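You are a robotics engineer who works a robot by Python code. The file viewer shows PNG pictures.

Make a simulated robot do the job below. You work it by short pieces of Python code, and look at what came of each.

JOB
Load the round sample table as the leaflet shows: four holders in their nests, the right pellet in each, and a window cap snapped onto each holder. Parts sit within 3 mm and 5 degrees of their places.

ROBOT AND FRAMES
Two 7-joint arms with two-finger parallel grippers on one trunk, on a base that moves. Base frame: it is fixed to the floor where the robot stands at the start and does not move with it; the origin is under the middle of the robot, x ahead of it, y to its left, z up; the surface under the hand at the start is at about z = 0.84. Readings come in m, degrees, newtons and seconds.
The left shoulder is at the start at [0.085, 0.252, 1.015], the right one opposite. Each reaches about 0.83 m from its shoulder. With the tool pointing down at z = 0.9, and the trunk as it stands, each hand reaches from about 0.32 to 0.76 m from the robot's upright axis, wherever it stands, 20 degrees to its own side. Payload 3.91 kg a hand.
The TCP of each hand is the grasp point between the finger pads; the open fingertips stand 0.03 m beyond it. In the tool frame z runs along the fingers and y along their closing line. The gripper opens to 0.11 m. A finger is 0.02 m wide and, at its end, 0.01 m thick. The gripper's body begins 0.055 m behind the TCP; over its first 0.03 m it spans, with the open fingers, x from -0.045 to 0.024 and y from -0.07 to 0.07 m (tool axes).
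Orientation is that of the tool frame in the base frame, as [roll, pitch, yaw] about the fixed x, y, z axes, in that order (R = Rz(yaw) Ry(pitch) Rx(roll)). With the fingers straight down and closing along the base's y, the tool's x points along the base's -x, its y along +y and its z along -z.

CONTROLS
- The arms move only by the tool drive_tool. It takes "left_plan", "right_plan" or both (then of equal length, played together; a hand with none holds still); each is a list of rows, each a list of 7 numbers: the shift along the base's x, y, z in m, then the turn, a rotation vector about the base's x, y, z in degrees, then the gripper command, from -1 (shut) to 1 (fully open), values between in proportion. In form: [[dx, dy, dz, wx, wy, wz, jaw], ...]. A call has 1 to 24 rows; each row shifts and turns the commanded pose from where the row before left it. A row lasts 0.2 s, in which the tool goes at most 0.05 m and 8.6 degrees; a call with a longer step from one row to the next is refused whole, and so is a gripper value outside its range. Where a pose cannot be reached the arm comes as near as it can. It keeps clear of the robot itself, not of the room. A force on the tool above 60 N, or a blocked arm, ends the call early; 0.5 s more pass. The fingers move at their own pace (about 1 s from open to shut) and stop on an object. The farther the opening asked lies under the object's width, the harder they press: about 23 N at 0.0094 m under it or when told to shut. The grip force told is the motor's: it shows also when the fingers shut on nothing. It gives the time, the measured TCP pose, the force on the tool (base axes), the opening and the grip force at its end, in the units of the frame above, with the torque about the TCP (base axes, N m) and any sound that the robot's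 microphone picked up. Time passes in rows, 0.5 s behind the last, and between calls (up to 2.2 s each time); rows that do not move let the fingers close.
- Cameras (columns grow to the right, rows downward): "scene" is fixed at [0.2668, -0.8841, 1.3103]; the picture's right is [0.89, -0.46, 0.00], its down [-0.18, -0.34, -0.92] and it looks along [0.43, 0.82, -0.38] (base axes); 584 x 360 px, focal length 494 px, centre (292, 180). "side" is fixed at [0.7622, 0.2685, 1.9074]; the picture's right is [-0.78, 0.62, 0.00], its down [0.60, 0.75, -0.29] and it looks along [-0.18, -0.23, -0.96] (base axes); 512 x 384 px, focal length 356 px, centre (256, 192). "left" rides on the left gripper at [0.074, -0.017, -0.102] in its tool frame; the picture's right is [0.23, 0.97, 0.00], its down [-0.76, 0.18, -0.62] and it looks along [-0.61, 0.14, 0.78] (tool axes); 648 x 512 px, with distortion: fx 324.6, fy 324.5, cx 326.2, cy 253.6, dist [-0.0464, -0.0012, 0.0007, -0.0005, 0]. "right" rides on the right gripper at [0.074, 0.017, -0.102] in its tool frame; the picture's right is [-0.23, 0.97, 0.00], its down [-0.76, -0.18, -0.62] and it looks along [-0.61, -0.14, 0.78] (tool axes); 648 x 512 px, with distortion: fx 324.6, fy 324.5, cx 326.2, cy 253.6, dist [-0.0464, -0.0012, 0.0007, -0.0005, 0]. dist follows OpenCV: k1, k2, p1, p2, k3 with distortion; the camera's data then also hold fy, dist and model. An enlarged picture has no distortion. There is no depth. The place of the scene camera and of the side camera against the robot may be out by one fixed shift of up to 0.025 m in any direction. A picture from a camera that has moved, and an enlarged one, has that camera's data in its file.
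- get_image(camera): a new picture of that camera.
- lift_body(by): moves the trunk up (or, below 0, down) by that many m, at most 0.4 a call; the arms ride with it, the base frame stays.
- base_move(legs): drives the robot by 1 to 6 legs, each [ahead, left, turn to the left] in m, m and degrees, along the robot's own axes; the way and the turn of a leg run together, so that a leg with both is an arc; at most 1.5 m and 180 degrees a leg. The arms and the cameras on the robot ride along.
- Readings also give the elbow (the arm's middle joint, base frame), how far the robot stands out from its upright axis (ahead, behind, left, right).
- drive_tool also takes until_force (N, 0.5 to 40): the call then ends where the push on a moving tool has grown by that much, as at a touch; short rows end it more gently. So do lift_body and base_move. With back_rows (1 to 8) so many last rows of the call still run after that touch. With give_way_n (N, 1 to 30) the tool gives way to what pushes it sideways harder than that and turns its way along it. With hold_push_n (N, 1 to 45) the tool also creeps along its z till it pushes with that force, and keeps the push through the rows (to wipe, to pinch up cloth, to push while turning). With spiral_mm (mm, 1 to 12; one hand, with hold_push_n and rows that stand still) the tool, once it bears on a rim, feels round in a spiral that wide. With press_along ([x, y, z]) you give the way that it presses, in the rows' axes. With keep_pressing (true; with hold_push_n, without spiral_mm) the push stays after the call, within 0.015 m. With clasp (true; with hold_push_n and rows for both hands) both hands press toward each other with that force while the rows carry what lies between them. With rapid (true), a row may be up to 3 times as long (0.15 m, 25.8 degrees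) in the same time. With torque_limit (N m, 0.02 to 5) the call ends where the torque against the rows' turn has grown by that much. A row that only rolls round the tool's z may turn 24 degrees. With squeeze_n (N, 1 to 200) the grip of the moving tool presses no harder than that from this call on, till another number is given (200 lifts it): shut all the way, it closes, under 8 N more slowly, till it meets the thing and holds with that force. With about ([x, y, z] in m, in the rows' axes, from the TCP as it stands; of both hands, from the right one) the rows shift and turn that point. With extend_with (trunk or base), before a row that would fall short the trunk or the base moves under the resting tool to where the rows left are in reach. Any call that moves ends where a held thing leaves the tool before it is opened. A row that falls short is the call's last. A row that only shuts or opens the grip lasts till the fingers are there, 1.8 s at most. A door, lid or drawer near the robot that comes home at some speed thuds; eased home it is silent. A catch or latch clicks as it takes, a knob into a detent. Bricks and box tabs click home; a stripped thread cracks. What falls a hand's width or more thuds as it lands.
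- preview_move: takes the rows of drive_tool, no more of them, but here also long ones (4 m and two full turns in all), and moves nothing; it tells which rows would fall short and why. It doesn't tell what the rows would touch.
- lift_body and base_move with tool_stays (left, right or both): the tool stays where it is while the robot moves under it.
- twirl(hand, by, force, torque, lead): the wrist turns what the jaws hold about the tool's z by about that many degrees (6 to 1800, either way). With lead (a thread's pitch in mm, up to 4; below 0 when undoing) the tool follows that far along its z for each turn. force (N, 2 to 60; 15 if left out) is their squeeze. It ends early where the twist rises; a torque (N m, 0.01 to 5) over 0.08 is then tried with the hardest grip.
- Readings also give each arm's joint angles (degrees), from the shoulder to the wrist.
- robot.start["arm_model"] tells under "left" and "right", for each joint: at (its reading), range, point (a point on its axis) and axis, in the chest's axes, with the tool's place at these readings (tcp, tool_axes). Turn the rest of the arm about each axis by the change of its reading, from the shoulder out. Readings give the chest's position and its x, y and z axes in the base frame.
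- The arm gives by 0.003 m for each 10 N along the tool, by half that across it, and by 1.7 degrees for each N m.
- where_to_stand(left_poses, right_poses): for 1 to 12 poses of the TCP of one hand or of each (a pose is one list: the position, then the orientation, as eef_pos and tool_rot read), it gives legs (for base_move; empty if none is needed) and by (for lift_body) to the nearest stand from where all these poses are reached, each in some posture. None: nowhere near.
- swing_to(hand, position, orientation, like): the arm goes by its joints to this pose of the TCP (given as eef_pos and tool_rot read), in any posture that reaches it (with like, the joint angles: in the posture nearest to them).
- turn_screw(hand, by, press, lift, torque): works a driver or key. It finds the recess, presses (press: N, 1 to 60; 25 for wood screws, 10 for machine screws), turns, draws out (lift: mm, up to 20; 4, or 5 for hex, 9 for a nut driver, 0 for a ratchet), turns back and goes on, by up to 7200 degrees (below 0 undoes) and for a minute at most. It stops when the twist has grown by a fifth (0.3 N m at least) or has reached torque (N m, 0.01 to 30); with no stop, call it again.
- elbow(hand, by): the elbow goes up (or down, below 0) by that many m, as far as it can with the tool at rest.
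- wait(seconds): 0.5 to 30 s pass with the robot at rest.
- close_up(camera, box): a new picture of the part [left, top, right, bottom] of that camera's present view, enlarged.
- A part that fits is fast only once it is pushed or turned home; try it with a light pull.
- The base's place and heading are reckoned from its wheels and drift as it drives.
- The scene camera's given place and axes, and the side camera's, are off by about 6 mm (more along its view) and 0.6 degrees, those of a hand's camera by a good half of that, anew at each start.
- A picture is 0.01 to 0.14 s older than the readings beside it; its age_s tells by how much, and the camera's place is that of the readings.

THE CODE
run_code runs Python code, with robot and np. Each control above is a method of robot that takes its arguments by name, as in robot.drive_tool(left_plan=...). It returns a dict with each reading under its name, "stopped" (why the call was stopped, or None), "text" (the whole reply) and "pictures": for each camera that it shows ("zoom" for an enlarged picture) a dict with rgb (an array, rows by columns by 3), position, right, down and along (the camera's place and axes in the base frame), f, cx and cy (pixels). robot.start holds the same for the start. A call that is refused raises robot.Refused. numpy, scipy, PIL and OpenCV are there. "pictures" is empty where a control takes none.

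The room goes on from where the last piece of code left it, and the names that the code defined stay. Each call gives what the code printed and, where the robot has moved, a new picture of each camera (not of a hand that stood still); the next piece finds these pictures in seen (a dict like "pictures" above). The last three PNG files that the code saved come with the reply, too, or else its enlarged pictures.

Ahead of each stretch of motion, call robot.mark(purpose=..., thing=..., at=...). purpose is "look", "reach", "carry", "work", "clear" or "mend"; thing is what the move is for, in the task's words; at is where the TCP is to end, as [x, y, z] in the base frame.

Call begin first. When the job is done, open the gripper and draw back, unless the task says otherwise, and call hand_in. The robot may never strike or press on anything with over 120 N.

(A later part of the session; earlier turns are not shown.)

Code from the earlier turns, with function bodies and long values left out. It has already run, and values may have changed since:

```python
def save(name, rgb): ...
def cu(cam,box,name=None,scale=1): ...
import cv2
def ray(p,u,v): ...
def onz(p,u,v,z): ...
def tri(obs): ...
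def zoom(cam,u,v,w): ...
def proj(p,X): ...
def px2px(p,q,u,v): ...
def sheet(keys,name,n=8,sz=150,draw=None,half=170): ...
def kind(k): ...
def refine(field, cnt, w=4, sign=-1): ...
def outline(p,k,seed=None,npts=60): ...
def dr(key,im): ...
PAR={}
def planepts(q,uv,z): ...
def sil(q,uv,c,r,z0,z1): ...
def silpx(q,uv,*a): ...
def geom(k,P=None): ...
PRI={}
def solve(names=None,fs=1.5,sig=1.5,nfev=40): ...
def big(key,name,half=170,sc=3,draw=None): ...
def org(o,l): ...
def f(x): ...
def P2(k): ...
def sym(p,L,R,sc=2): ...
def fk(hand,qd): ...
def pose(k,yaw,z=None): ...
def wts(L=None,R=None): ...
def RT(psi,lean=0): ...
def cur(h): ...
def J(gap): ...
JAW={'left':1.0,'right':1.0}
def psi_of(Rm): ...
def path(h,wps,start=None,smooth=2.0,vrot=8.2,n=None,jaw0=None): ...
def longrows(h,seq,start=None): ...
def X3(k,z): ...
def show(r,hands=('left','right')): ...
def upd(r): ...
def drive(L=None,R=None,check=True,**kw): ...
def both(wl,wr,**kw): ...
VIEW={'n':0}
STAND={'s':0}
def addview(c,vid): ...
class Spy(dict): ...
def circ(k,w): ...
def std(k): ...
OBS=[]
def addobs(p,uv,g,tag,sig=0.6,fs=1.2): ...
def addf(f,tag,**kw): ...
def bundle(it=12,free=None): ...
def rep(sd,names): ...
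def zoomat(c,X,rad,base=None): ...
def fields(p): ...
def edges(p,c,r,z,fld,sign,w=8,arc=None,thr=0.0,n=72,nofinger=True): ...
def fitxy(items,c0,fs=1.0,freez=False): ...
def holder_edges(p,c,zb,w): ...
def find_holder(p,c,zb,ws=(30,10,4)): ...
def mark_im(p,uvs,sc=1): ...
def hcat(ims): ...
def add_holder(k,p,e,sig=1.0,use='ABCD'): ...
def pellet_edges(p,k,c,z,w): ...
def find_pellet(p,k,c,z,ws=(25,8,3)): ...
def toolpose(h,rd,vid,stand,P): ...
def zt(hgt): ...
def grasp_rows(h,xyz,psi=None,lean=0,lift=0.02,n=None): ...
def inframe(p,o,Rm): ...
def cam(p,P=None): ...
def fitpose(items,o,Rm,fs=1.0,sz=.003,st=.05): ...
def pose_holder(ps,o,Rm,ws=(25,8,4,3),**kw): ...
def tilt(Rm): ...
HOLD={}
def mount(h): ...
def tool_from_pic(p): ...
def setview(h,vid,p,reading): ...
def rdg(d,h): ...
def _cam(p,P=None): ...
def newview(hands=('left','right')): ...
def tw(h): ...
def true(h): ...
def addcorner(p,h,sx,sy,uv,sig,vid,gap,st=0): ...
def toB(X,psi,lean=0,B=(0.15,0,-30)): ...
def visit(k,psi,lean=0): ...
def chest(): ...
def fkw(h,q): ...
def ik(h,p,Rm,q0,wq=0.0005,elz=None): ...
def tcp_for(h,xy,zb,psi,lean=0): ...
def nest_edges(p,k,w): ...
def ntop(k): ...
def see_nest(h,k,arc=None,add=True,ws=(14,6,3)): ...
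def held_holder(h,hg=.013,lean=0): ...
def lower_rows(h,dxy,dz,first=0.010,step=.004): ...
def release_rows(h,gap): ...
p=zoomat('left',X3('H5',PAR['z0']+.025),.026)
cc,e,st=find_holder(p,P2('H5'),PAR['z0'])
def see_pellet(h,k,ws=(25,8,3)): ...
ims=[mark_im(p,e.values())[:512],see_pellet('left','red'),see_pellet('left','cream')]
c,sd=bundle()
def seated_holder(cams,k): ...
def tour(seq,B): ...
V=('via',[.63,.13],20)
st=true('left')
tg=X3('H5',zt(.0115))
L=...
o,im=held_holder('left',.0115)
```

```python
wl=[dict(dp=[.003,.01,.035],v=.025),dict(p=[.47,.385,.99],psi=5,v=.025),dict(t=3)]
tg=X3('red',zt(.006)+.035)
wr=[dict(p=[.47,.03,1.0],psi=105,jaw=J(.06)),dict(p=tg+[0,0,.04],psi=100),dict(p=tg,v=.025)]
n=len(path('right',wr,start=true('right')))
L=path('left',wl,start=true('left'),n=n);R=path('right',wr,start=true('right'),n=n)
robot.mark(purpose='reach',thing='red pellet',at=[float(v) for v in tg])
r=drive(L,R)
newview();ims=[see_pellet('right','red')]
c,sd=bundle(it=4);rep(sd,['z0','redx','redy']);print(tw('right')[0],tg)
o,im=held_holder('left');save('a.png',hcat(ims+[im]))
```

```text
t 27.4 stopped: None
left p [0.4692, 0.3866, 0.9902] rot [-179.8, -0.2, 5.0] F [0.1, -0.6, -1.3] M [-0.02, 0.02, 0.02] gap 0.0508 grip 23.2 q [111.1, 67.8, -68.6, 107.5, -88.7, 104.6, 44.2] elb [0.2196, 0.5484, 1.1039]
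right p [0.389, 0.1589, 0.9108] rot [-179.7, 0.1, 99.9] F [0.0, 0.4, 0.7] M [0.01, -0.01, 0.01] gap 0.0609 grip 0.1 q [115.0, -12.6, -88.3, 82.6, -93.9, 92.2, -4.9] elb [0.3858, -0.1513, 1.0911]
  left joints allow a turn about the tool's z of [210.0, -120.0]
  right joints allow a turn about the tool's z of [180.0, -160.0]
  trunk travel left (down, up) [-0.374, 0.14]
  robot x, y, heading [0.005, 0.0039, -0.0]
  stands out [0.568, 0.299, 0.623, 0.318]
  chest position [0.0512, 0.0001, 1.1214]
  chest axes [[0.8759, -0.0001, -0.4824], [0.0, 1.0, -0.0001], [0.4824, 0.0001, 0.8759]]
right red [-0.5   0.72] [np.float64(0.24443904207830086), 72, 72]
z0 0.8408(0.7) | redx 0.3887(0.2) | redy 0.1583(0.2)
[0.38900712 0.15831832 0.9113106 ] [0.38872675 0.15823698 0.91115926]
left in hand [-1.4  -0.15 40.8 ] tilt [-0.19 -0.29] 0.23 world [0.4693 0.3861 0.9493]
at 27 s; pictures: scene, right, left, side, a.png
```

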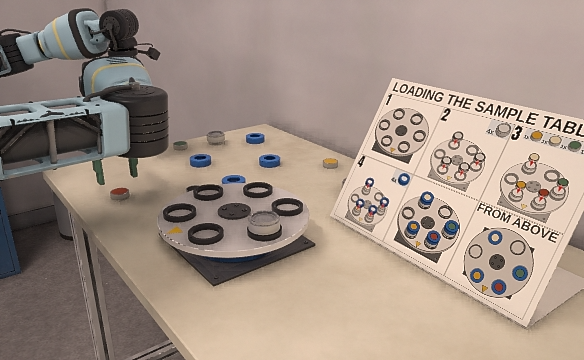

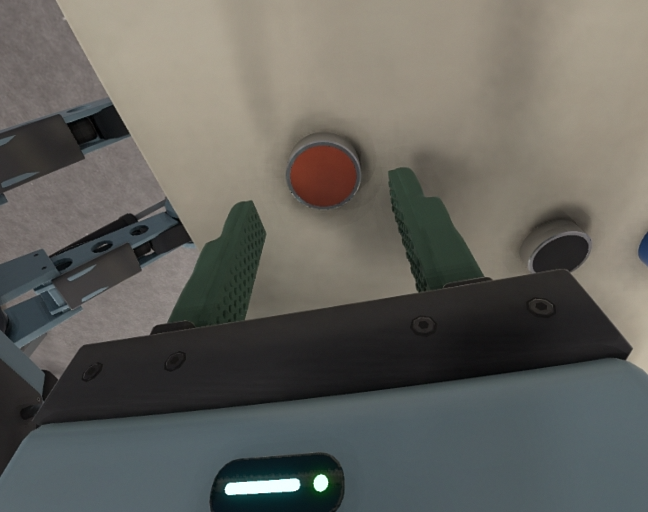

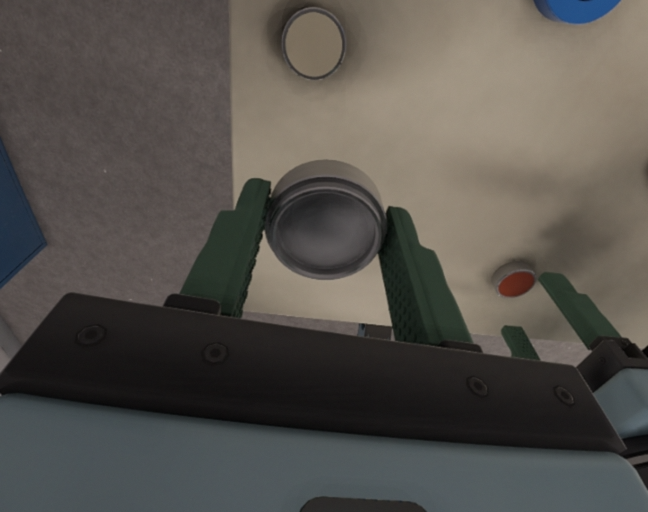

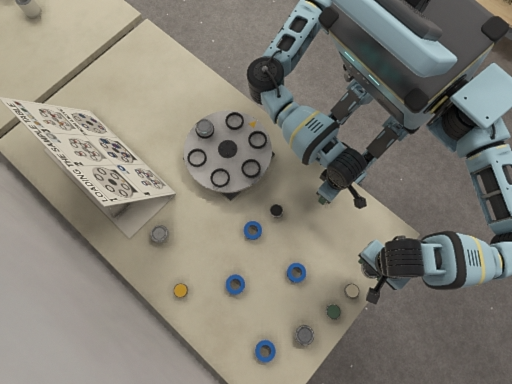

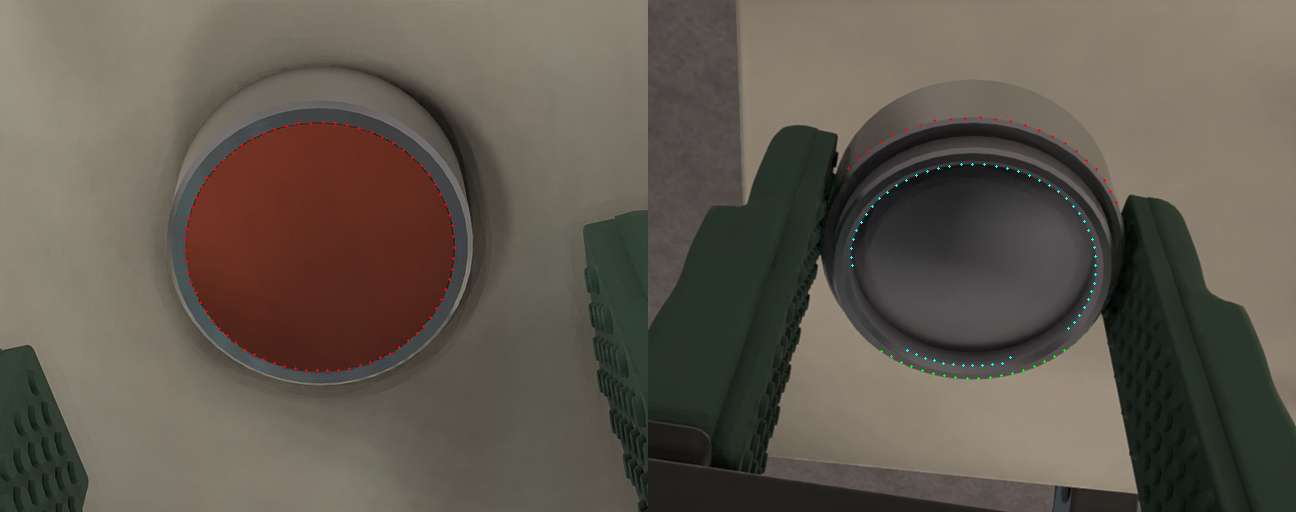

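```python
HG=.005
tg=X3('red',zt(HG))
R=grasp_rows('right',tg,100)+[[0,0,.005,0,0,0,-1],[0,0,.011,0,0,0,-1]]
robot.mark(purpose='reach',thing='red pellet',at=[float(v) for v in tg])
r=drive(R=R)
def pose_pellet(ps,k,o,Rm,ws=(25,8,3),**kw):
    for w in ws:
        items=[];es=[]
        for p in ps:
            if 'F' not in p: p['F']=fields(p)
            e=pellet_edges(inframe(p,o,Rm),k,np.zeros(2),PAR['hp'],w);es.append(e);items.append((p,e,PAR['rp'],PAR['hp'],PAR['hp']))
        o,Rm,s=fitpose(items,o,Rm,**(dict(sz=.0002,st=.002) if w>5 else kw))
    return o,Rm,s,es
def held_pellet(h,k,hg=HG,sz=.002):
    t,Rt=tw(h);o=t+Rt@HOLD[h][0] if h in HOLD else t+Rt@[0,0,PAR['fz']]-[0,0,hg]
    p=zoomat(h,o+[0,0,.0135],.02)
    o,R1,s,es=pose_pellet([p],k,o,np.eye(3),sz=sz);print(h,k,'in hand',(Rt.T@(o-t)*1000).round(2),'tilt',tilt(R1),s,'world',o.round(4))
    HOLD[h]=(Rt.T@(o-t),Rt.T@R1);return o,mark_im(p,es)[:512]
newview();HOLD.pop('right',None);o,im=held_pellet('right','red')
ps=zoomat('scene',o+[0,0,.01],.025);save('a.png',hcat([im,mark_im(ps,[],2)]))
```

```text
t 29.8 stopped: None
right p [0.3863, 0.1578, 0.889] rot [179.9, -0.4, 100.0] F [0.5, 0.9, -0.1] M [-0.02, -0.03, -0.01] gap 0.0383 grip 23.1 q [113.2, -12.2, -90.1, 83.3, -95.7, 90.1, -4.5] elb [0.3866, -0.1512, 1.0809]
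  right joints allow a turn about the tool's z of [180.0, -160.0]
  trunk travel left (down, up) [-0.374, 0.14]
  robot x, y, heading [0.005, 0.0039, -0.0]
  stands out [0.568, 0.299, 0.623, 0.317]
  chest position [0.0512, -0.0001, 1.1214]
  chest axes [[0.876, 0.0, -0.4824], [0.0, 1.0, 0.0], [0.4824, 0.0, 0.876]]
right red in hand [4.900e-01 1.000e-02 3.325e+01] tilt [-0.27 -0.04] 0.15 world [0.3862 0.1587 0.8566]
at 30 s; pictures: scene, right, side, a.png
```

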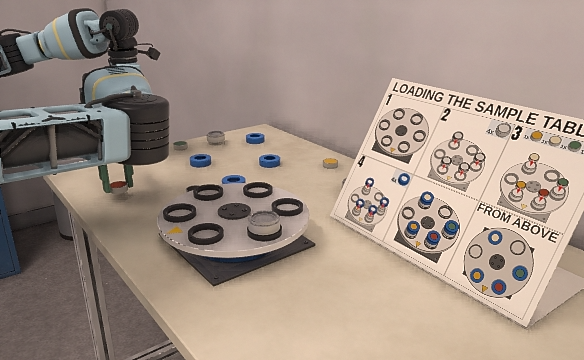

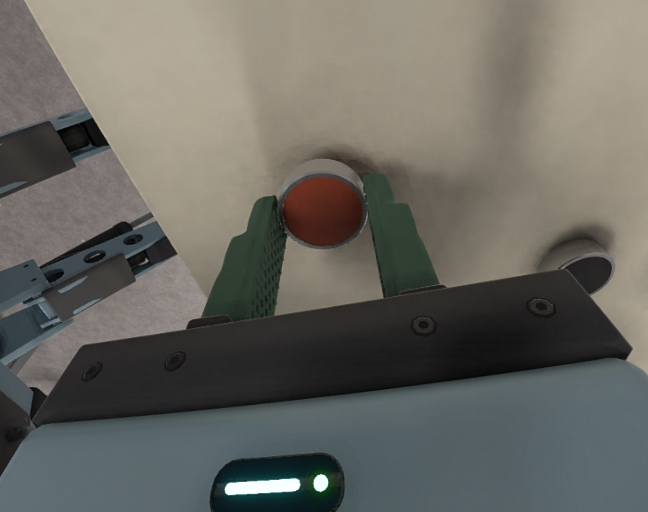

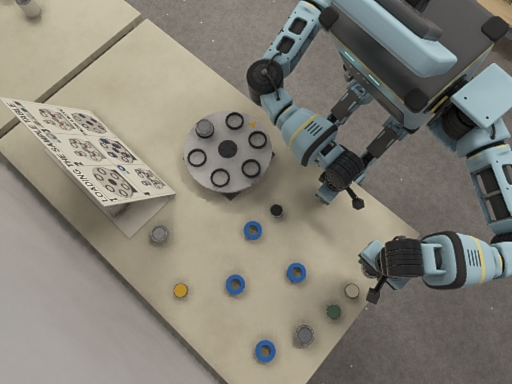

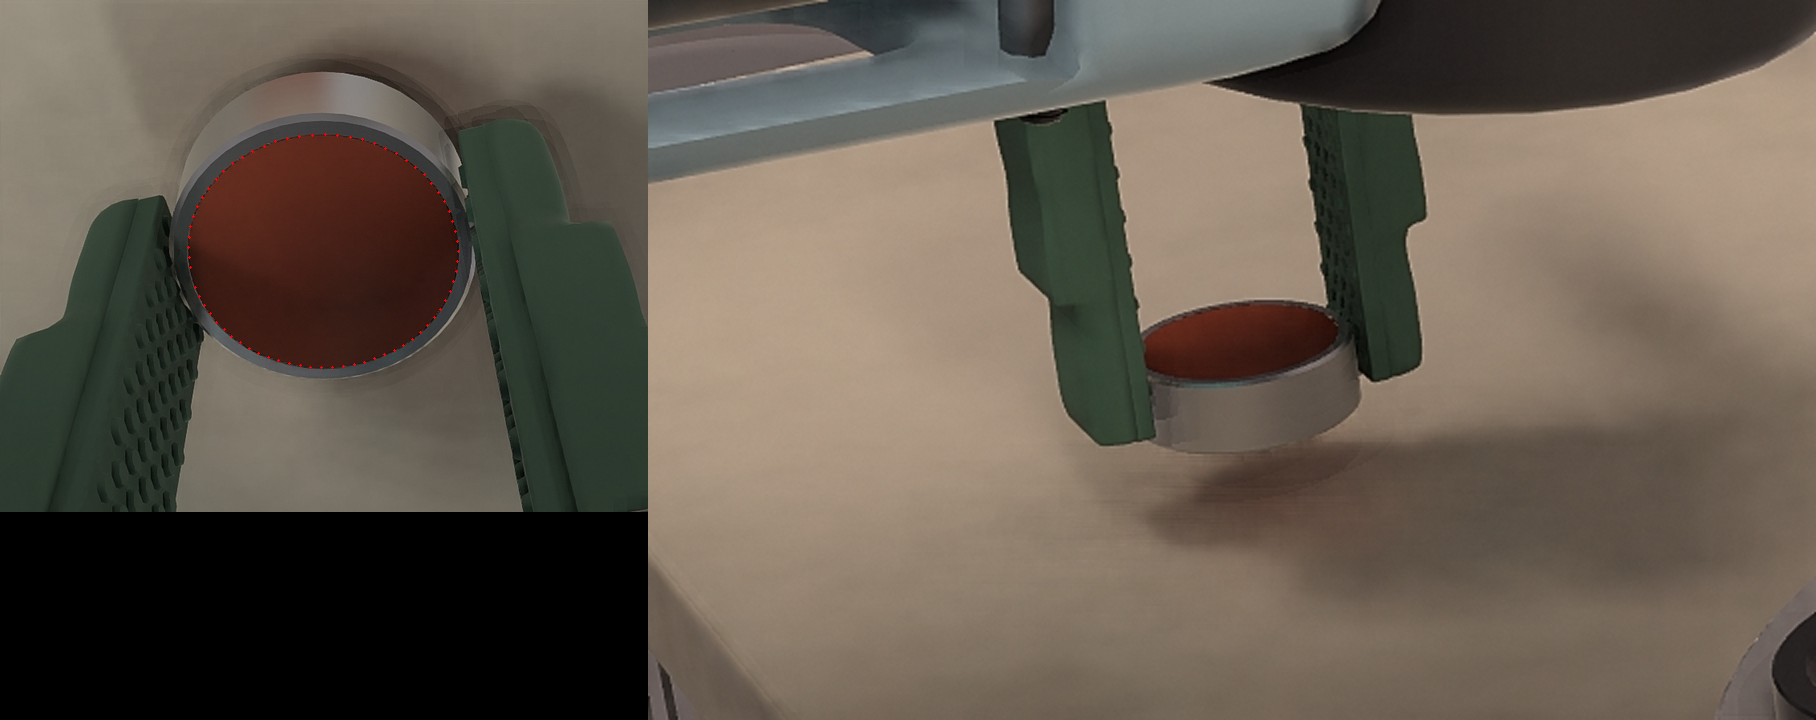

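```python
R=path('right',[dict(dp=[0.005,-.01,.06],v=.025),dict(p=[.45,0.02,1.0],v=.04),dict(p=[.53,-.26,1.0],psi=95,v=.04)],start=true('right'),smooth=3)
robot.mark(purpose='carry',thing='red pellet',at=[.53,-.26,1.0])
r=drive(R=R)
assert r['stopped'] is None and r['right_finger_gap']>.03
robot.mark(purpose='carry',thing='holder',at=[.74,.13,.99])
r=upd(robot.base_move(legs=[[0.15,0.015,-27]]));show(r)
```

```text
t 33.6 stopped: None
right p [0.5308, -0.2606, 0.9988] rot [-180.0, -0.1, 94.8] F [-0.4, 0.0, -0.3] M [0.02, 0.01, 0.0] gap 0.0383 grip 22.8 q [118.8, 46.5, -77.1, 97.2, -88.2, 102.9, -43.9] elb [0.3189, -0.4746, 1.1194]
  right joints allow a turn about the tool's z of [210.0, -120.0]
  trunk travel left (down, up) [-0.374, 0.14]
  robot x, y, heading [0.005, 0.0039, -0.0]
  stands out [0.589, 0.299, 0.623, 0.547]
  chest position [0.0515, 0.0, 1.123]
  chest axes [[0.8763, 0.0, -0.4818], [0.0, 1.0, -0.0001], [0.4818, 0.0001, 0.8763]]
t 35.9 stopped: None
left p [0.7415, 0.1129, 0.9905] rot [-179.7, -0.1, -21.8] F [0.8, 0.5, -1.1] M [0.0, 0.0, 0.01] gap 0.0508 grip 22.7 q [111.0, 67.8, -68.7, 107.5, -88.8, 104.5, 44.2] elb [0.5941, 0.3697, 1.1033]
right p [0.506, -0.4896, 0.9987] rot [-179.9, -0.1, 68.1] F [-0.5, 0.4, -0.7] M [0.0, -0.04, 0.04] gap 0.0383 grip 23.2 q [118.9, 46.4, -77.1, 97.1, -88.2, 102.9, -43.9] elb [0.2207, -0.5846, 1.12]
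  trunk travel left (down, up) [-0.377, 0.137]
  robot x, y, heading [0.15, -0.0187, -26.7]
  stands out [0.589, 0.299, 0.623, 0.546]
  chest position [0.1959, -0.0422, 1.1223]
  chest axes [[0.7823, -0.3953, -0.4814], [0.451, 0.8925, -0.0001], [0.4297, -0.217, 0.8765]]
at 36 s; pictures: scene, right, left, side
```

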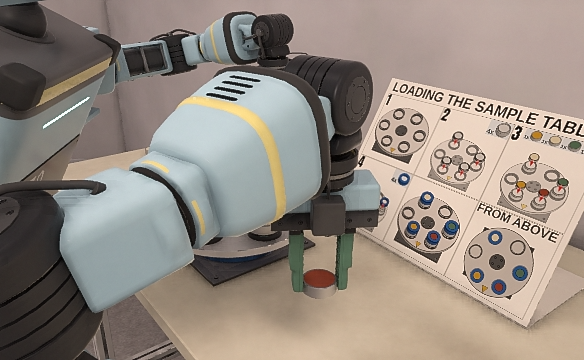

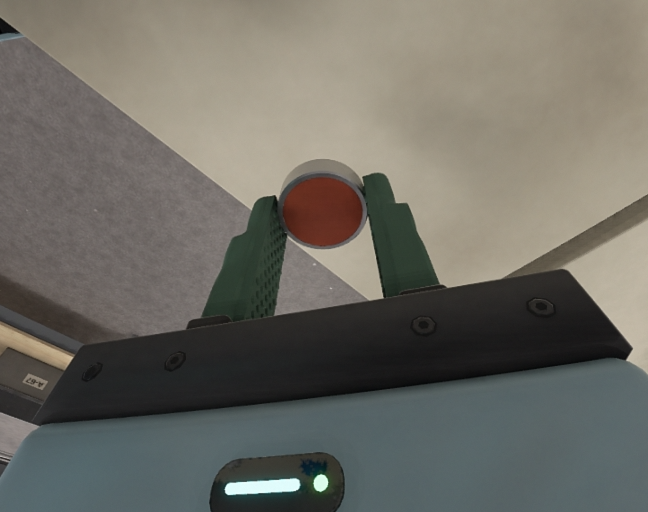

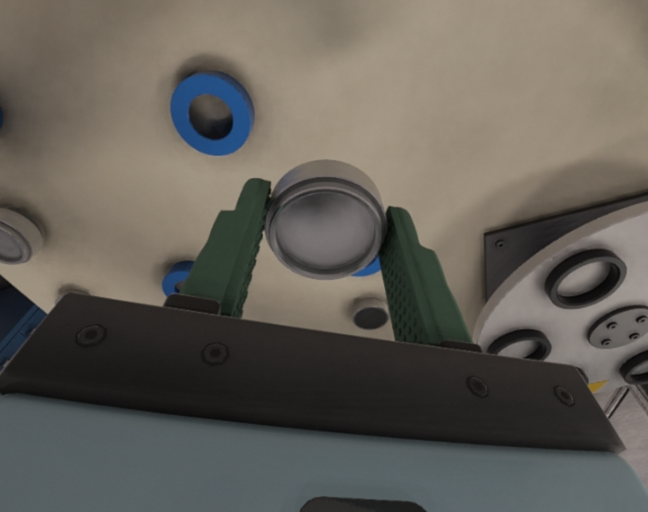

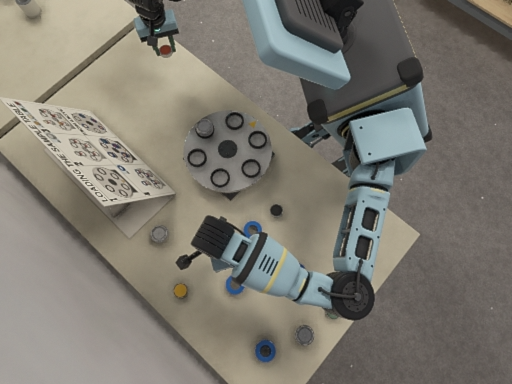

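```python
STAND['s']=1
for i,s in enumerate([.01,.01,.015]): PAR['s1_%d'%i]=0.0;PRI['s1_%d'%i]=(0,s)
newview()
def cap_edges(p,c,zb,w):
    return np.vstack([edges(p,c,PAR['rc'],zb,'BR',-1,w,arc=(0,75),thr=.04),edges(p,c,PAR['rc'],zb+PAR['hc'],'BR',-1,w,arc=(180,80),thr=.04)])
def see_cap(h,k,ws=(25,8,3)):
    z=PAR['z0'];p=zoomat(h,X3(k,z+.01),.027);c=P2(k)
    for w in ws:
        e=cap_edges(p,c,z,w);c,*st=fitxy([(p,e,PAR['rc'],z,z+PAR['hc'])],c)
    print(h,k,((c-P2(k))*1000).round(2),st);addobs(p,e,std(k),(k,h,p['view']),sig=1.0);return mark_im(p,[e])[:512]
ims=[see_cap('left','C3',(45,20,8,3))]
c,sd=bundle(free=['s1_0','s1_1']);rep(sd,['s1_0','s1_1'])
ims+=[see_pellet('left','black',(20,8,3)),see_nest('left','N3',arc=(180,80))]
c,sd=bundle(it=5);rep(sd,['s1_0','s1_1','s1_2','z0']);save('a.png',hcat(ims))
o,im=held_holder('left');o,im=held_pellet('right','red')
```

```text
left C3 [1.44 0.14] [np.float64(0.5018469672227572), 57, 60]
s1_0 -0.0014(0.1) | s1_1 -0.0001(0.1)
left black [-0.27 -0.37] [np.float64(0.4690314044505607), 72, 72]
left N3 [3.9  0.84] [np.float64(0.6421841816059787), 13, 16]
s1_0 -0.0019(0.8) | s1_1 0.0007(0.8) | s1_2 -0.0015(2.4) | z0 0.8409(0.7)
left in hand [-1.44 -0.19 40.74] tilt [-0.2  -0.18] 0.21 world [0.7398 0.1135 0.9492]
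right red in hand [ 5.00e-01 -2.00e-02  3.32e+01] tilt [0.15 0.28] 0.08 world [ 0.5036 -0.4883  0.9666]
at 36 s; pictures: a.png
```

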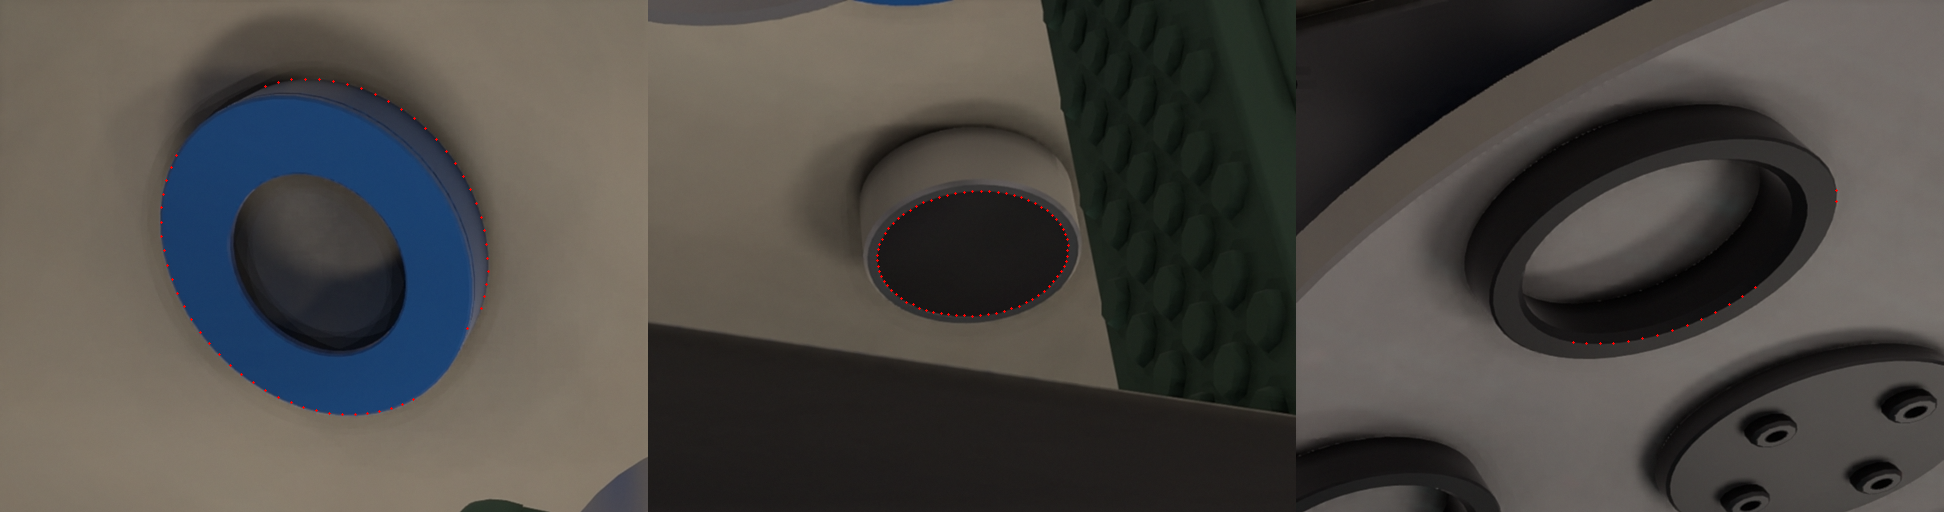

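```python
OBS[:]=[o for o in OBS if o['tag']!=('N3','left',VIEW['n'])]
c,sd=bundle(it=5);rep(sd,['s1_0','s1_1','s1_2'])
def wpath(h,wps,**kw):
    rows=np.array(path(h,wps,start=tw(h),**kw));Rs=cv2.Rodrigues(np.array([0,0,-PAR['s%d_2'%STAND['s']]]))[0]
    rows[:,:3]=rows[:,:3]@Rs.T;return rows.tolist()
def fl(x): return [float(v) for v in x]
tg=tcp_for('left',P2('N0'),PAR['zd']+PAR['hn']+.012,15)
L=wpath('left',[dict(p=np.r_[tg[:2],.992],psi=15,lean=0,v=.04),dict(p=tg,v=.014)],smooth=2.5)
robot.mark(purpose='carry',thing='holder',at=fl(tg))
r=drive(L=L);print(tg)
newview()
save('b.png',hcat([see_nest('left','N0',(0,65)),see_nest('left','N5')]))
```

```text
s1_0 -0.0014(0.8) | s1_1 0.0003(0.8) | s1_2 -0.0006(2.4)
t 39.6 stopped: None
left p [0.4695, -0.1968, 0.9612] rot [-179.9, 0.2, 14.9] F [-0.1, 0.0, -1.5] M [0.02, -0.01, 0.03] gap 0.0508 grip 23.0 q [119.5, 11.9, -84.7, 113.5, -86.8, 94.7, 143.6] elb [0.6392, 0.0626, 1.1262]
  left joints allow a turn about the tool's z of [310.0, -30.0]
  trunk travel left (down, up) [-0.377, 0.137]
  robot x, y, heading [0.1501, -0.0188, -26.7]
  stands out [0.589, 0.298, 0.352, 0.546]
  chest position [0.1944, -0.041, 1.1253]
  chest axes [[0.7836, -0.396, -0.4787], [0.4511, 0.8925, 0.0], [0.4272, -0.2159, 0.878]]
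[ 0.46811861 -0.19767343  0.96071117]
left N0 [ 0.29 -0.24] [np.float64(0.18206309265421575), 22, 22]
left N5 [ 0.53 -0.67] [np.float64(0.8384344222121654), 50, 54]
at 40 s; pictures: scene, left, side, b.png
```

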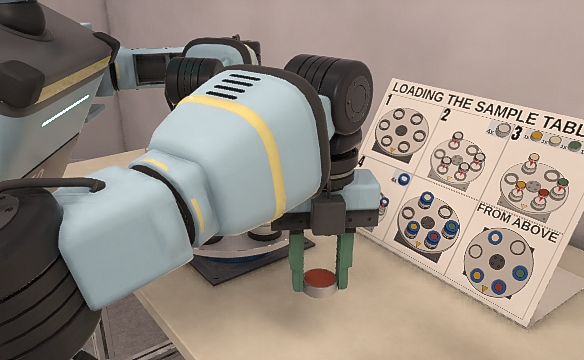

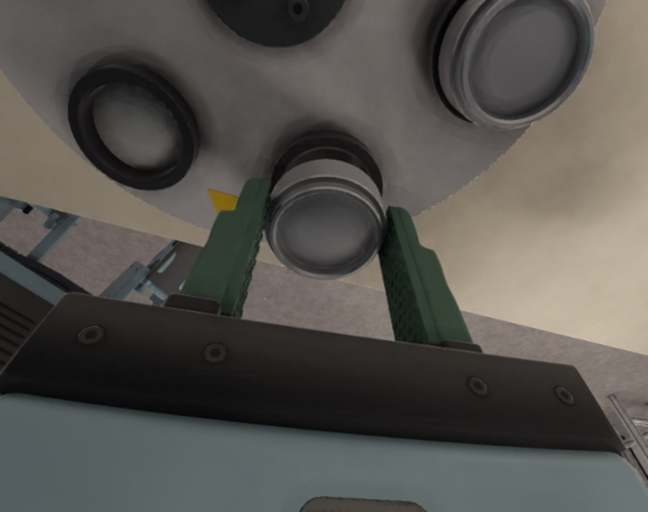

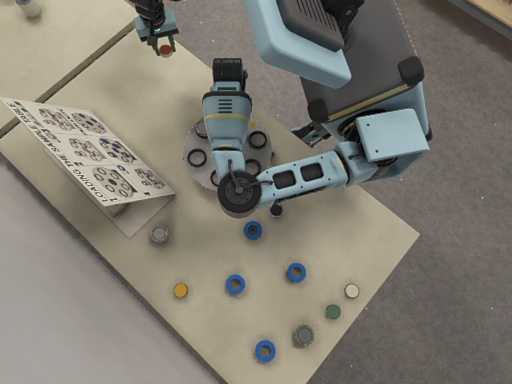

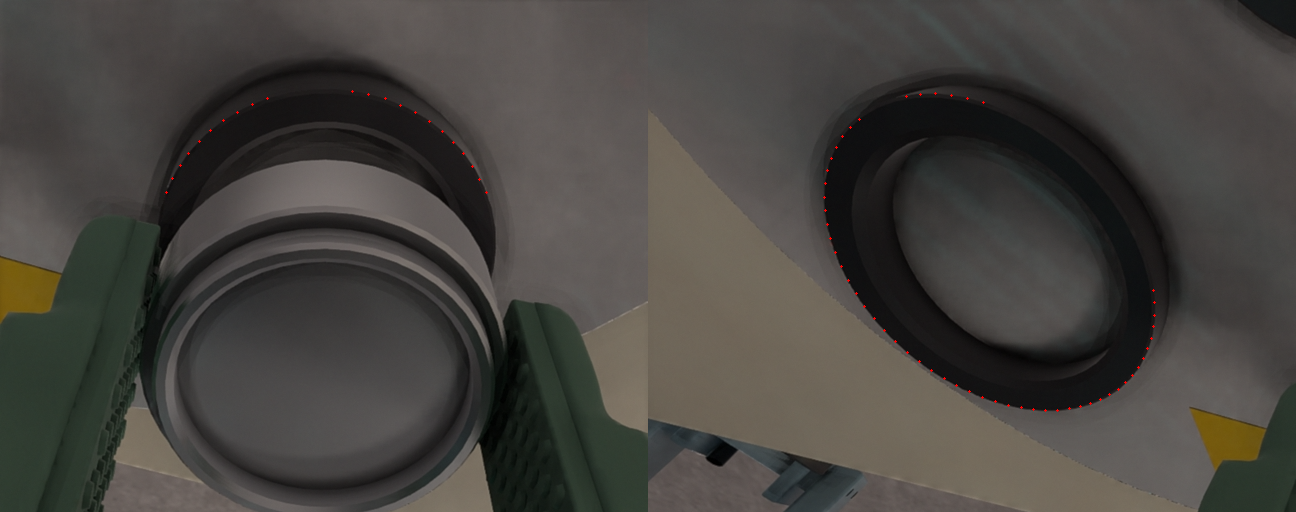

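```python
def quick(h):
    return bundle(it=6,free=['s1_0','s1_1','s1_2']+['v%s%d_%d'%(h,VIEW['n'],i) for i in range(6)])
quick('left');o,im=held_holder('left');d=P2('N0')-o[:2];print('err',d*1000,'height',o[2]-PAR['zd'])
assert np.linalg.norm(d)<.004
robot.mark(purpose='carry',thing='holder',at=fl(cur('left')[0]+[d[0],d[1],PAR['zd']-o[2]]))
r=drive(L=lower_rows('left',d,o[2]-PAR['zd']+.002,first=.008),until_force=6)
newview();im2=see_nest('left','N5');quick('left');o,im=held_holder('left');print('off',(o-np.r_[P2('N0'),PAR['zd']])*1000)
save('a.png',hcat([im,im2]))
```

```text
left in hand [-1.03  0.21 40.72] tilt [-2.26  1.47] 0.45 world [ 0.4675 -0.1974  0.9198]
err [-0.84066707 -0.41923786] height 0.02121642879228469
t 41.1 stopped: None
left p [0.4683, -0.1975, 0.9389] rot [-180.0, 0.1, 14.9] F [0.7, -0.7, 4.6] M [-0.03, -0.08, 0.03] gap 0.0508 grip 22.8 q [117.6, 11.8, -86.6, 113.8, -89.6, 93.3, 143.7] elb [0.6406, 0.0615, 1.1143]
  left joints allow a turn about the tool's z of [310.0, -30.0]
  trunk travel left (down, up) [-0.377, 0.137]
  robot x, y, heading [0.1501, -0.0188, -26.7]
  stands out [0.589, 0.298, 0.35, 0.546]
  chest position [0.194, -0.0408, 1.1254]
  chest axes [[0.7838, -0.3961, -0.4783], [0.451, 0.8925, -0.0001], [0.4269, -0.2157, 0.8782]]
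left N5 [-0.69  0.15] [np.float64(0.6450016802846061), 32, 39]
left in hand [-1.240e+00  2.000e-02  4.102e+01] tilt [-2.45 -0.02] 0.48 world [ 0.4667 -0.198   0.8982]
off [ 0.07292306 -0.14204671 -0.45663544]
at 41 s; pictures: scene, left, side, a.png
```

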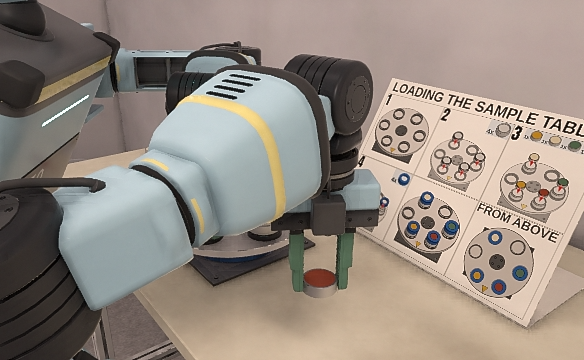

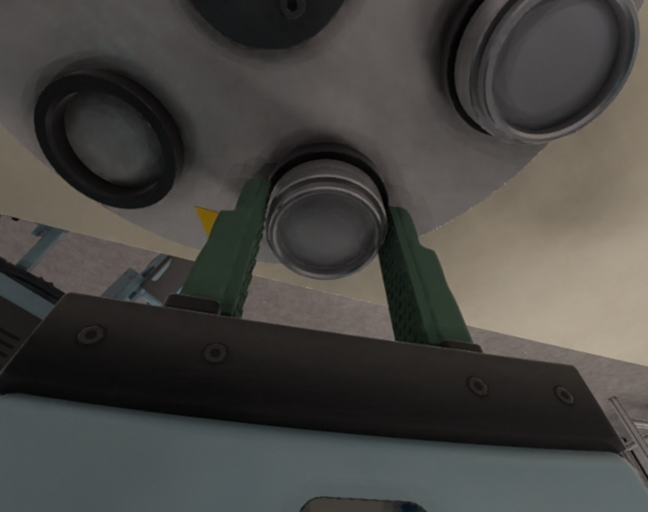

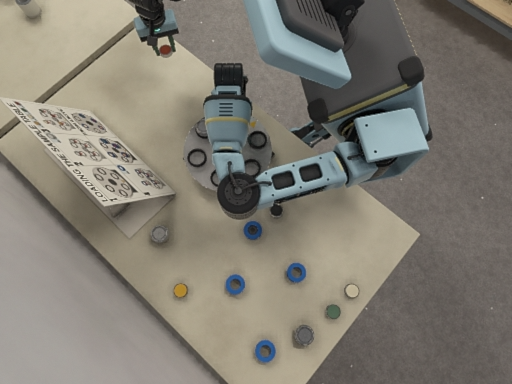

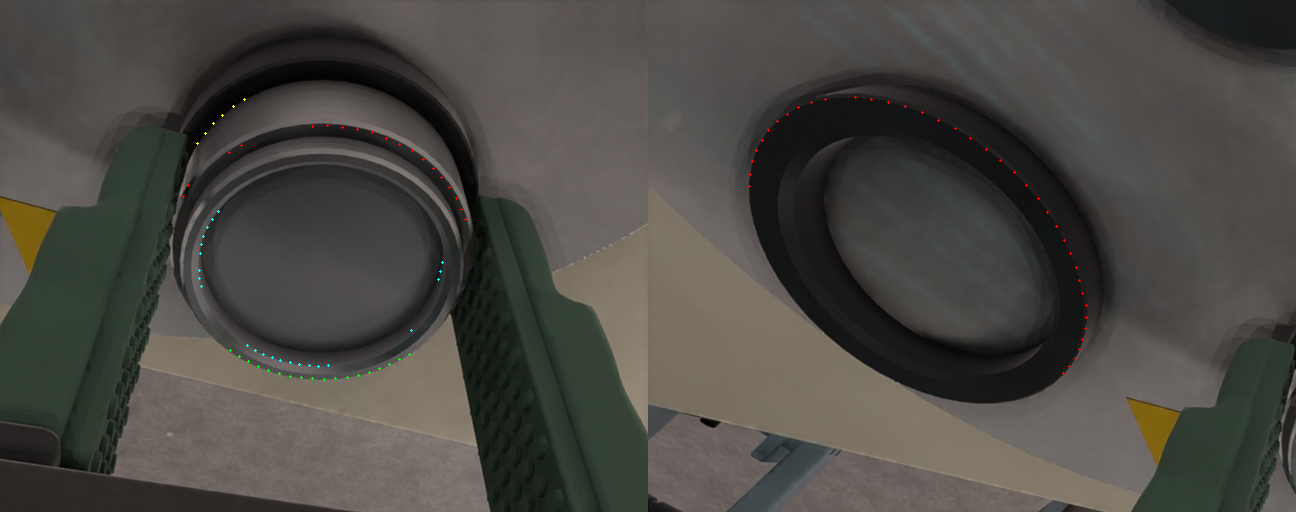

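```python
VIA=np.array([.63,.13])
def go_pick(k,psi,hg,gap,rel,via=True,lean=0,hover=.04,zc=.995,thing=''):
    tg=X3(k,zt(hg)+hover)
    t=tw('left')[0]
    JAW['left']=J(rel)
    w=[dict(dp=[0,0,.035],v=.022)]
    if via is not False and via is not None: w+=[dict(p=np.r_[VIA if via is True else via,zc],psi=(psi+psi_of(tw('left')[1]))/2,lean=lean/2,jaw=J(gap))]
    w+=[dict(p=tg+[0,0,.035],psi=psi,lean=lean,jaw=J(gap)),dict(p=tg,v=.022)]
    L=release_rows('left',rel)+wpath('left',w,smooth=2.5);print(len(L))
    robot.mark(purpose='reach',thing=thing,at=fl(tg))
    return drive(L=L),tg
r,tg=go_pick('H3',25,.0115,.074,.068,thing='holder')
newview()
def see_holder(h,k):
    p=zoomat(h,X3(k,PAR['z0']+.025),.026);cc,e,st=find_holder(p,P2(k),PAR['z0']);print(k,((cc-P2(k))*1000).round(2),st);add_holder(k,p,e);return mark_im(p,e.values())[:512]
ims=[see_holder('left','H3')]
quick('left');print(tw('left')[0],tg);save('a.png',hcat(ims))
```

```text
22
t 46.5 stopped: None
left p [0.702, 0.414, 0.9216] rot [179.9, -0.2, 24.9] F [0.7, -0.5, -0.7] M [0.01, -0.02, -0.01] gap 0.073 grip 0.1 q [112.2, 108.0, -86.1, 102.6, -88.6, 87.1, 46.5] elb [0.4062, 0.4999, 1.1226]
  left joints allow a turn about the tool's z of [210.0, -120.0]
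  trunk travel left (down, up) [-0.38, 0.135]
  robot x, y, heading [0.1501, -0.0188, -26.7]
  stands out [0.589, 0.299, 0.73, 0.546]
  chest position [0.195, -0.0422, 1.1233]
  chest axes [[0.7827, -0.3956, -0.4805], [0.451, 0.8925, 0.0], [0.4289, -0.2167, 0.877]]
H3 [-0.29  1.67] [np.float64(0.12986676376650624), 144, 144]
[0.70235505 0.41318163 0.92080006] [0.70246326 0.41254848 0.92165513]
at 47 s; pictures: scene, left, side, a.png
```

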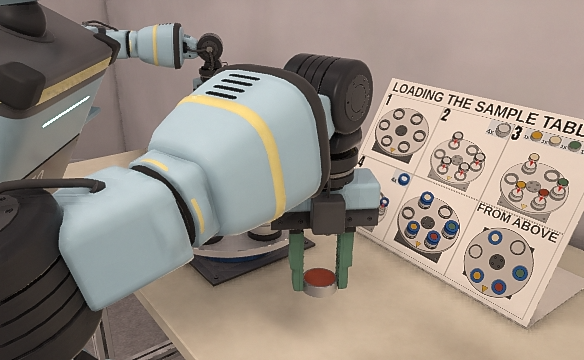

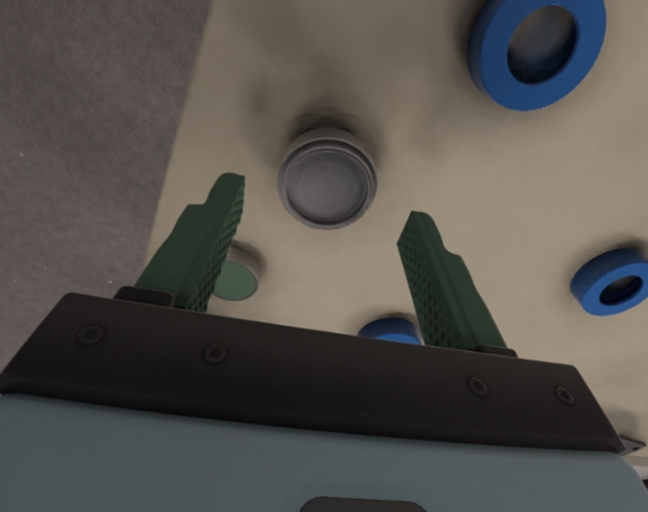

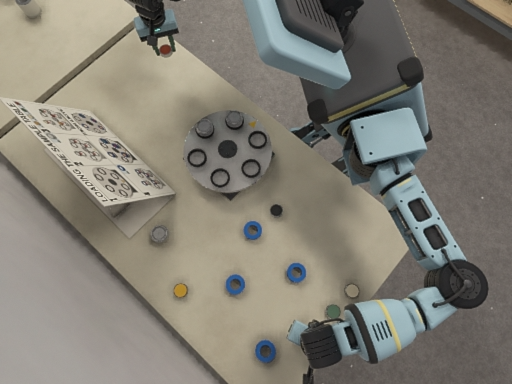

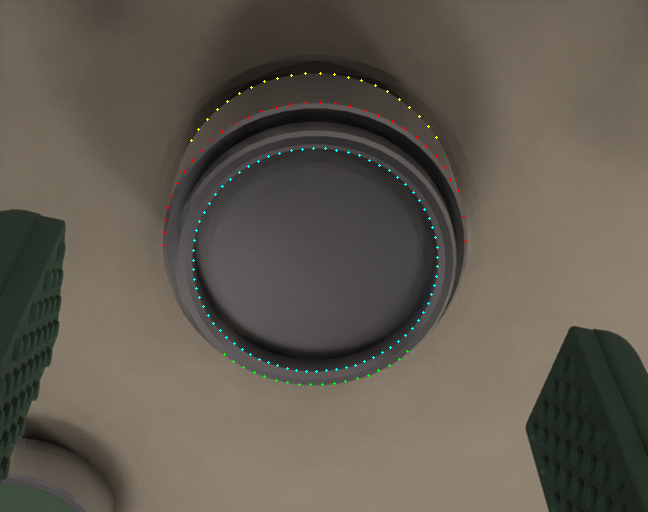

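```python
see_cap('left','C4');see_cap('left','C3');quick('left')
def grasp(k,hg,psi,lean=0,thing='',h='left'):
    tg=X3(k,zt(hg))
    if lean: tg=np.r_[P2(k),PAR['z0']+hg]-RT(psi,lean)@[0,0,PAR['fz']]
    t=tw(h)[0]
    rows=wpath(h,[dict(p=np.r_[tg[:2],t[2]-0.4*(t[2]-tg[2])],psi=psi,lean=lean,v=.018),dict(p=tg,v=.016)])
    rows+=[[0,0,0,0,0,0,JAW[h]],[0,0,0,0,0,0,-1.],[0,0,.005,0,0,0,-1],[0,0,.012,0,0,0,-1]]
    robot.mark(purpose='reach',thing=thing,at=fl(tg))
    r=drive(L=rows);newview();HOLD.pop(h,None);assert r['stopped'] is None;return r
def carry(xy,zb,psi,lean=0,via=True,zc=1.0,thing='',h='left'):
    tg=tcp_for(h,xy,zb,psi,lean);t=tw(h)[0]
    w=[dict(p=np.r_[t[:2],max(t[2]+.03,.93)],v=.025)]
    if via is not False and via is not None: w+=[dict(p=np.r_[VIA if via is True else via,zc],psi=(psi+psi_of(tw(h)[1]))/2,v=.042)]
    w+=[dict(p=np.r_[tg[:2],max(zc,tg[2]+.028)],psi=psi,lean=lean,v=.042),dict(p=tg,v=.014)]
    rows=wpath(h,w,smooth=2.5);print(len(rows))
    robot.mark(purpose='carry',thing=thing,at=fl(tg))
    r=drive(L=rows);newview();print('aim',tg);assert r['stopped'] is None;return r
r=grasp('H3',.0115,25,thing='holder');assert r['left_finger_gap']>.045
o,im=held_holder('left',.0115)
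r=carry(P2('N5'),PAR['zd']+PAR['hn']+.012,15,zc=.995,thing='holder')
save('b.png',hcat([im,see_nest('left','N5',(0,65)),see_nest('left','N4')]))
quick('left')
def held_now(h):
    t,Rt=tw(h);return t+Rt@HOLD[h][0]
o=held_now('left');d=P2('N5')-o[:2];print('err',d*1000,'height',o[2]-PAR['zd'])
```

```text
left C4 [-0.09 -0.02] [np.float64(0.25791172053218314), 48, 48]
left C3 [-0.01 -0.33] [np.float64(0.2515381077302416), 51, 51]
t 49.0 stopped: None
left p [0.7027, 0.4127, 0.8973] rot [179.9, 0.2, 25.4] F [1.4, 0.4, -0.4] M [0.01, -0.02, -0.01] gap 0.0511 grip 22.6 q [109.4, 107.5, -88.0, 102.5, -88.6, 82.9, 47.2] elb [0.4073, 0.4982, 1.1271]
  left joints allow a turn about the tool's z of [220.0, -120.0]
  trunk travel left (down, up) [-0.38, 0.135]
  robot x, y, heading [0.1501, -0.0188, -26.7]
  stands out [0.589, 0.299, 0.729, 0.546]
  chest position [0.1951, -0.0423, 1.1233]
  chest axes [[0.7826, -0.3955, -0.4806], [0.4511, 0.8925, 0.0], [0.429, -0.2168, 0.8769]]
left in hand [ 0.67 -0.14 40.35] tilt [-0.21  0.02] 0.16 world [0.7023 0.4125 0.8571]
21
t 53.6 stopped: None
left p [0.4522, -0.104, 0.9623] rot [-179.6, 0.1, 15.2] F [0.8, -0.7, -0.9] M [-0.01, 0.0, -0.02] gap 0.0511 grip 22.7 q [121.1, 23.7, -84.2, 133.3, -83.5, 93.5, 151.9] elb [0.6544, 0.1259, 1.1288]
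  left joints allow a turn about the tool's z of [320.0, -20.0]
  trunk travel left (down, up) [-0.38, 0.135]
  robot x, y, heading [0.1501, -0.0188, -26.7]
  stands out [0.589, 0.298, 0.424, 0.546]
  chest position [0.1952, -0.0423, 1.1234]
  chest axes [[0.7827, -0.3956, -0.4805], [0.4511, 0.8925, 0.0], [0.4289, -0.2167, 0.877]]
aim [ 0.45036154 -0.10360771  0.9603185 ]
left N5 [ 0.64 -0.75] [np.float64(0.17376365048962708), 18, 18]
left N4 [ 0.58 -0.51] [np.float64(0.041369026477921234), 24, 24]
err [ 0.01414819 -0.00979379] height 0.023141943398747644
at 54 s; pictures: scene, left, side, b.png
```

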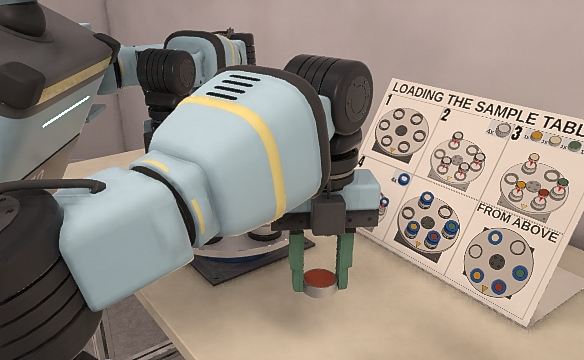

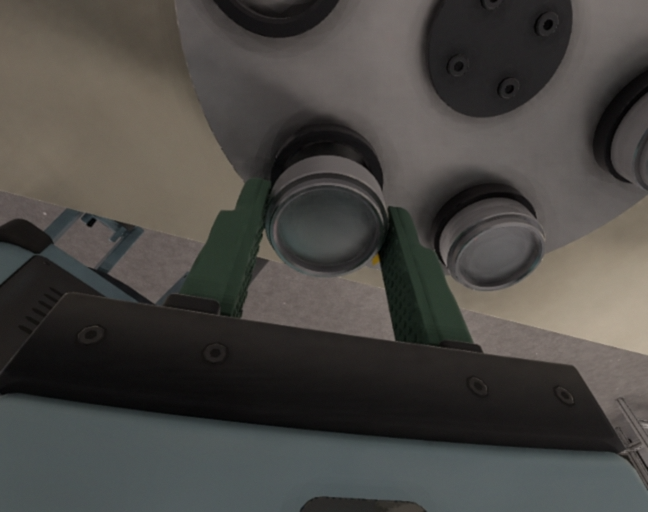

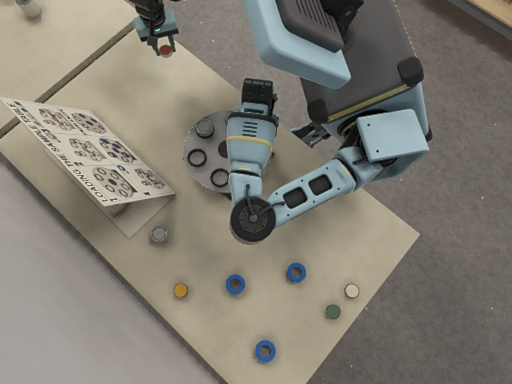

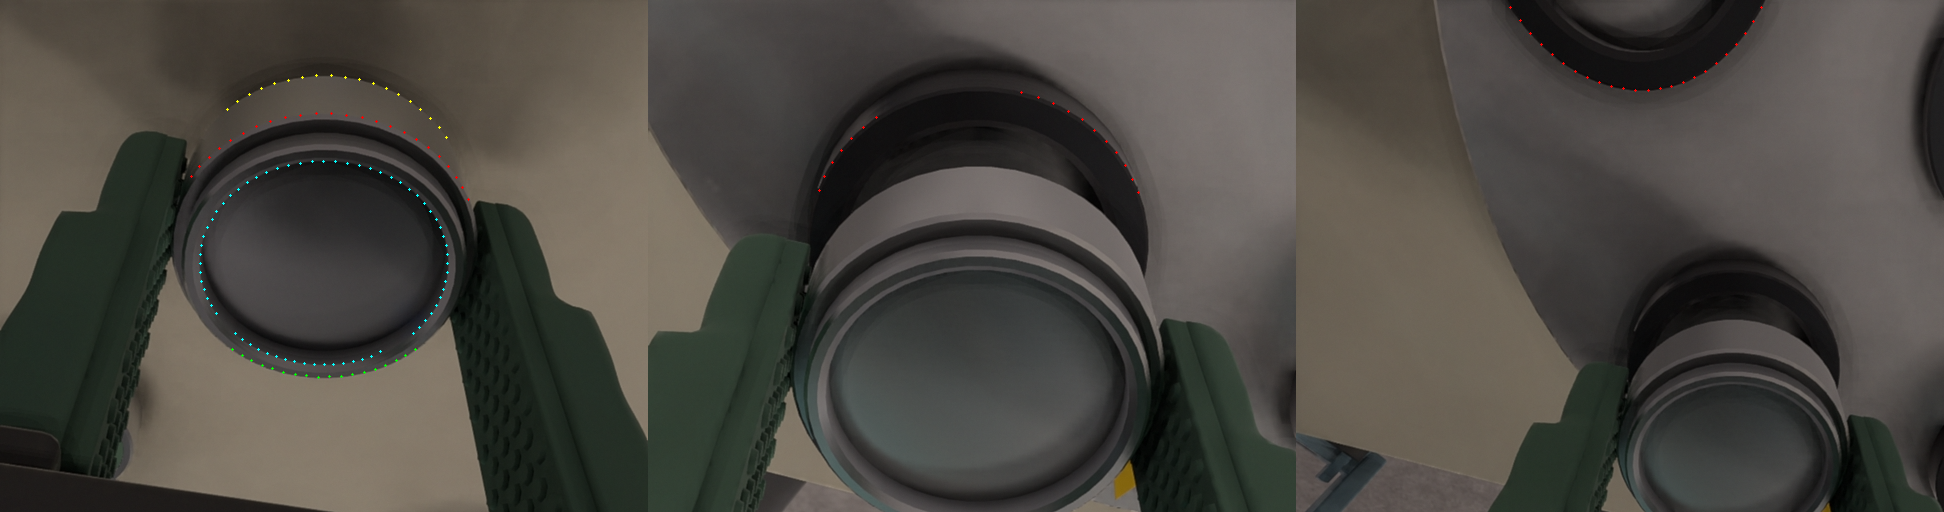

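```python
def place(d,height,thing,h='left',f=6,extra=.002,first=.008):
    assert np.linalg.norm(d)<.004
    robot.mark(purpose='carry',thing=thing,at=fl(cur(h)[0]+[d[0],d[1],-height]))
    rows=lower_rows(h,d,height+extra,first=first)
    r=drive(**{'L' if h=='left' else 'R':rows},until_force=f);newview();return r
r=place(d,o[2]-PAR['zd'],'holder')
im=see_nest('left','N4');quick('left');o=held_now('left');print('off',(o-np.r_[P2('N5'),PAR['zd']])*1000)
p=zoomat('left',o+[0,0,.02],.03);save('a.png',hcat([mark_im(p,[]),im]))
```

```text
t 55.8 stopped: stopped in row 7 (left hand): the force on the tool changed by as much as was asked; the commanded pose now lies on the row's line, as far along as the tool got
left p [0.4516, -0.1043, 0.9385] rot [-179.7, 0.1, 15.2] F [-0.2, -0.7, 1.1] M [-0.02, 0.04, 0.01] gap 0.0511 grip 22.8 q [118.7, 23.8, -86.7, 133.7, -87.6, 92.5, 151.9] elb [0.6524, 0.1287, 1.1127]
  left joints allow a turn about the tool's z of [320.0, -20.0]
  trunk travel left (down, up) [-0.378, 0.136]
  robot x, y, heading [0.1501, -0.0188, -26.7]
  stands out [0.589, 0.299, 0.423, 0.546]
  chest position [0.195, -0.0422, 1.1234]
  chest axes [[0.7828, -0.3956, -0.4804], [0.4511, 0.8925, 0.0], [0.4287, -0.2167, 0.8771]]
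  stopped in row 7 (left hand) the force on the tool changed by as much as was asked; the commanded pose now lies on the row's line, as far along as the tool got
left N4 [-0.48 -0.2 ] [np.float64(0.20195676135959967), 24, 24]
off [ 0.40095469 -0.31215963 -0.41490745]
at 56 s; pictures: scene, left, side, a.png
```

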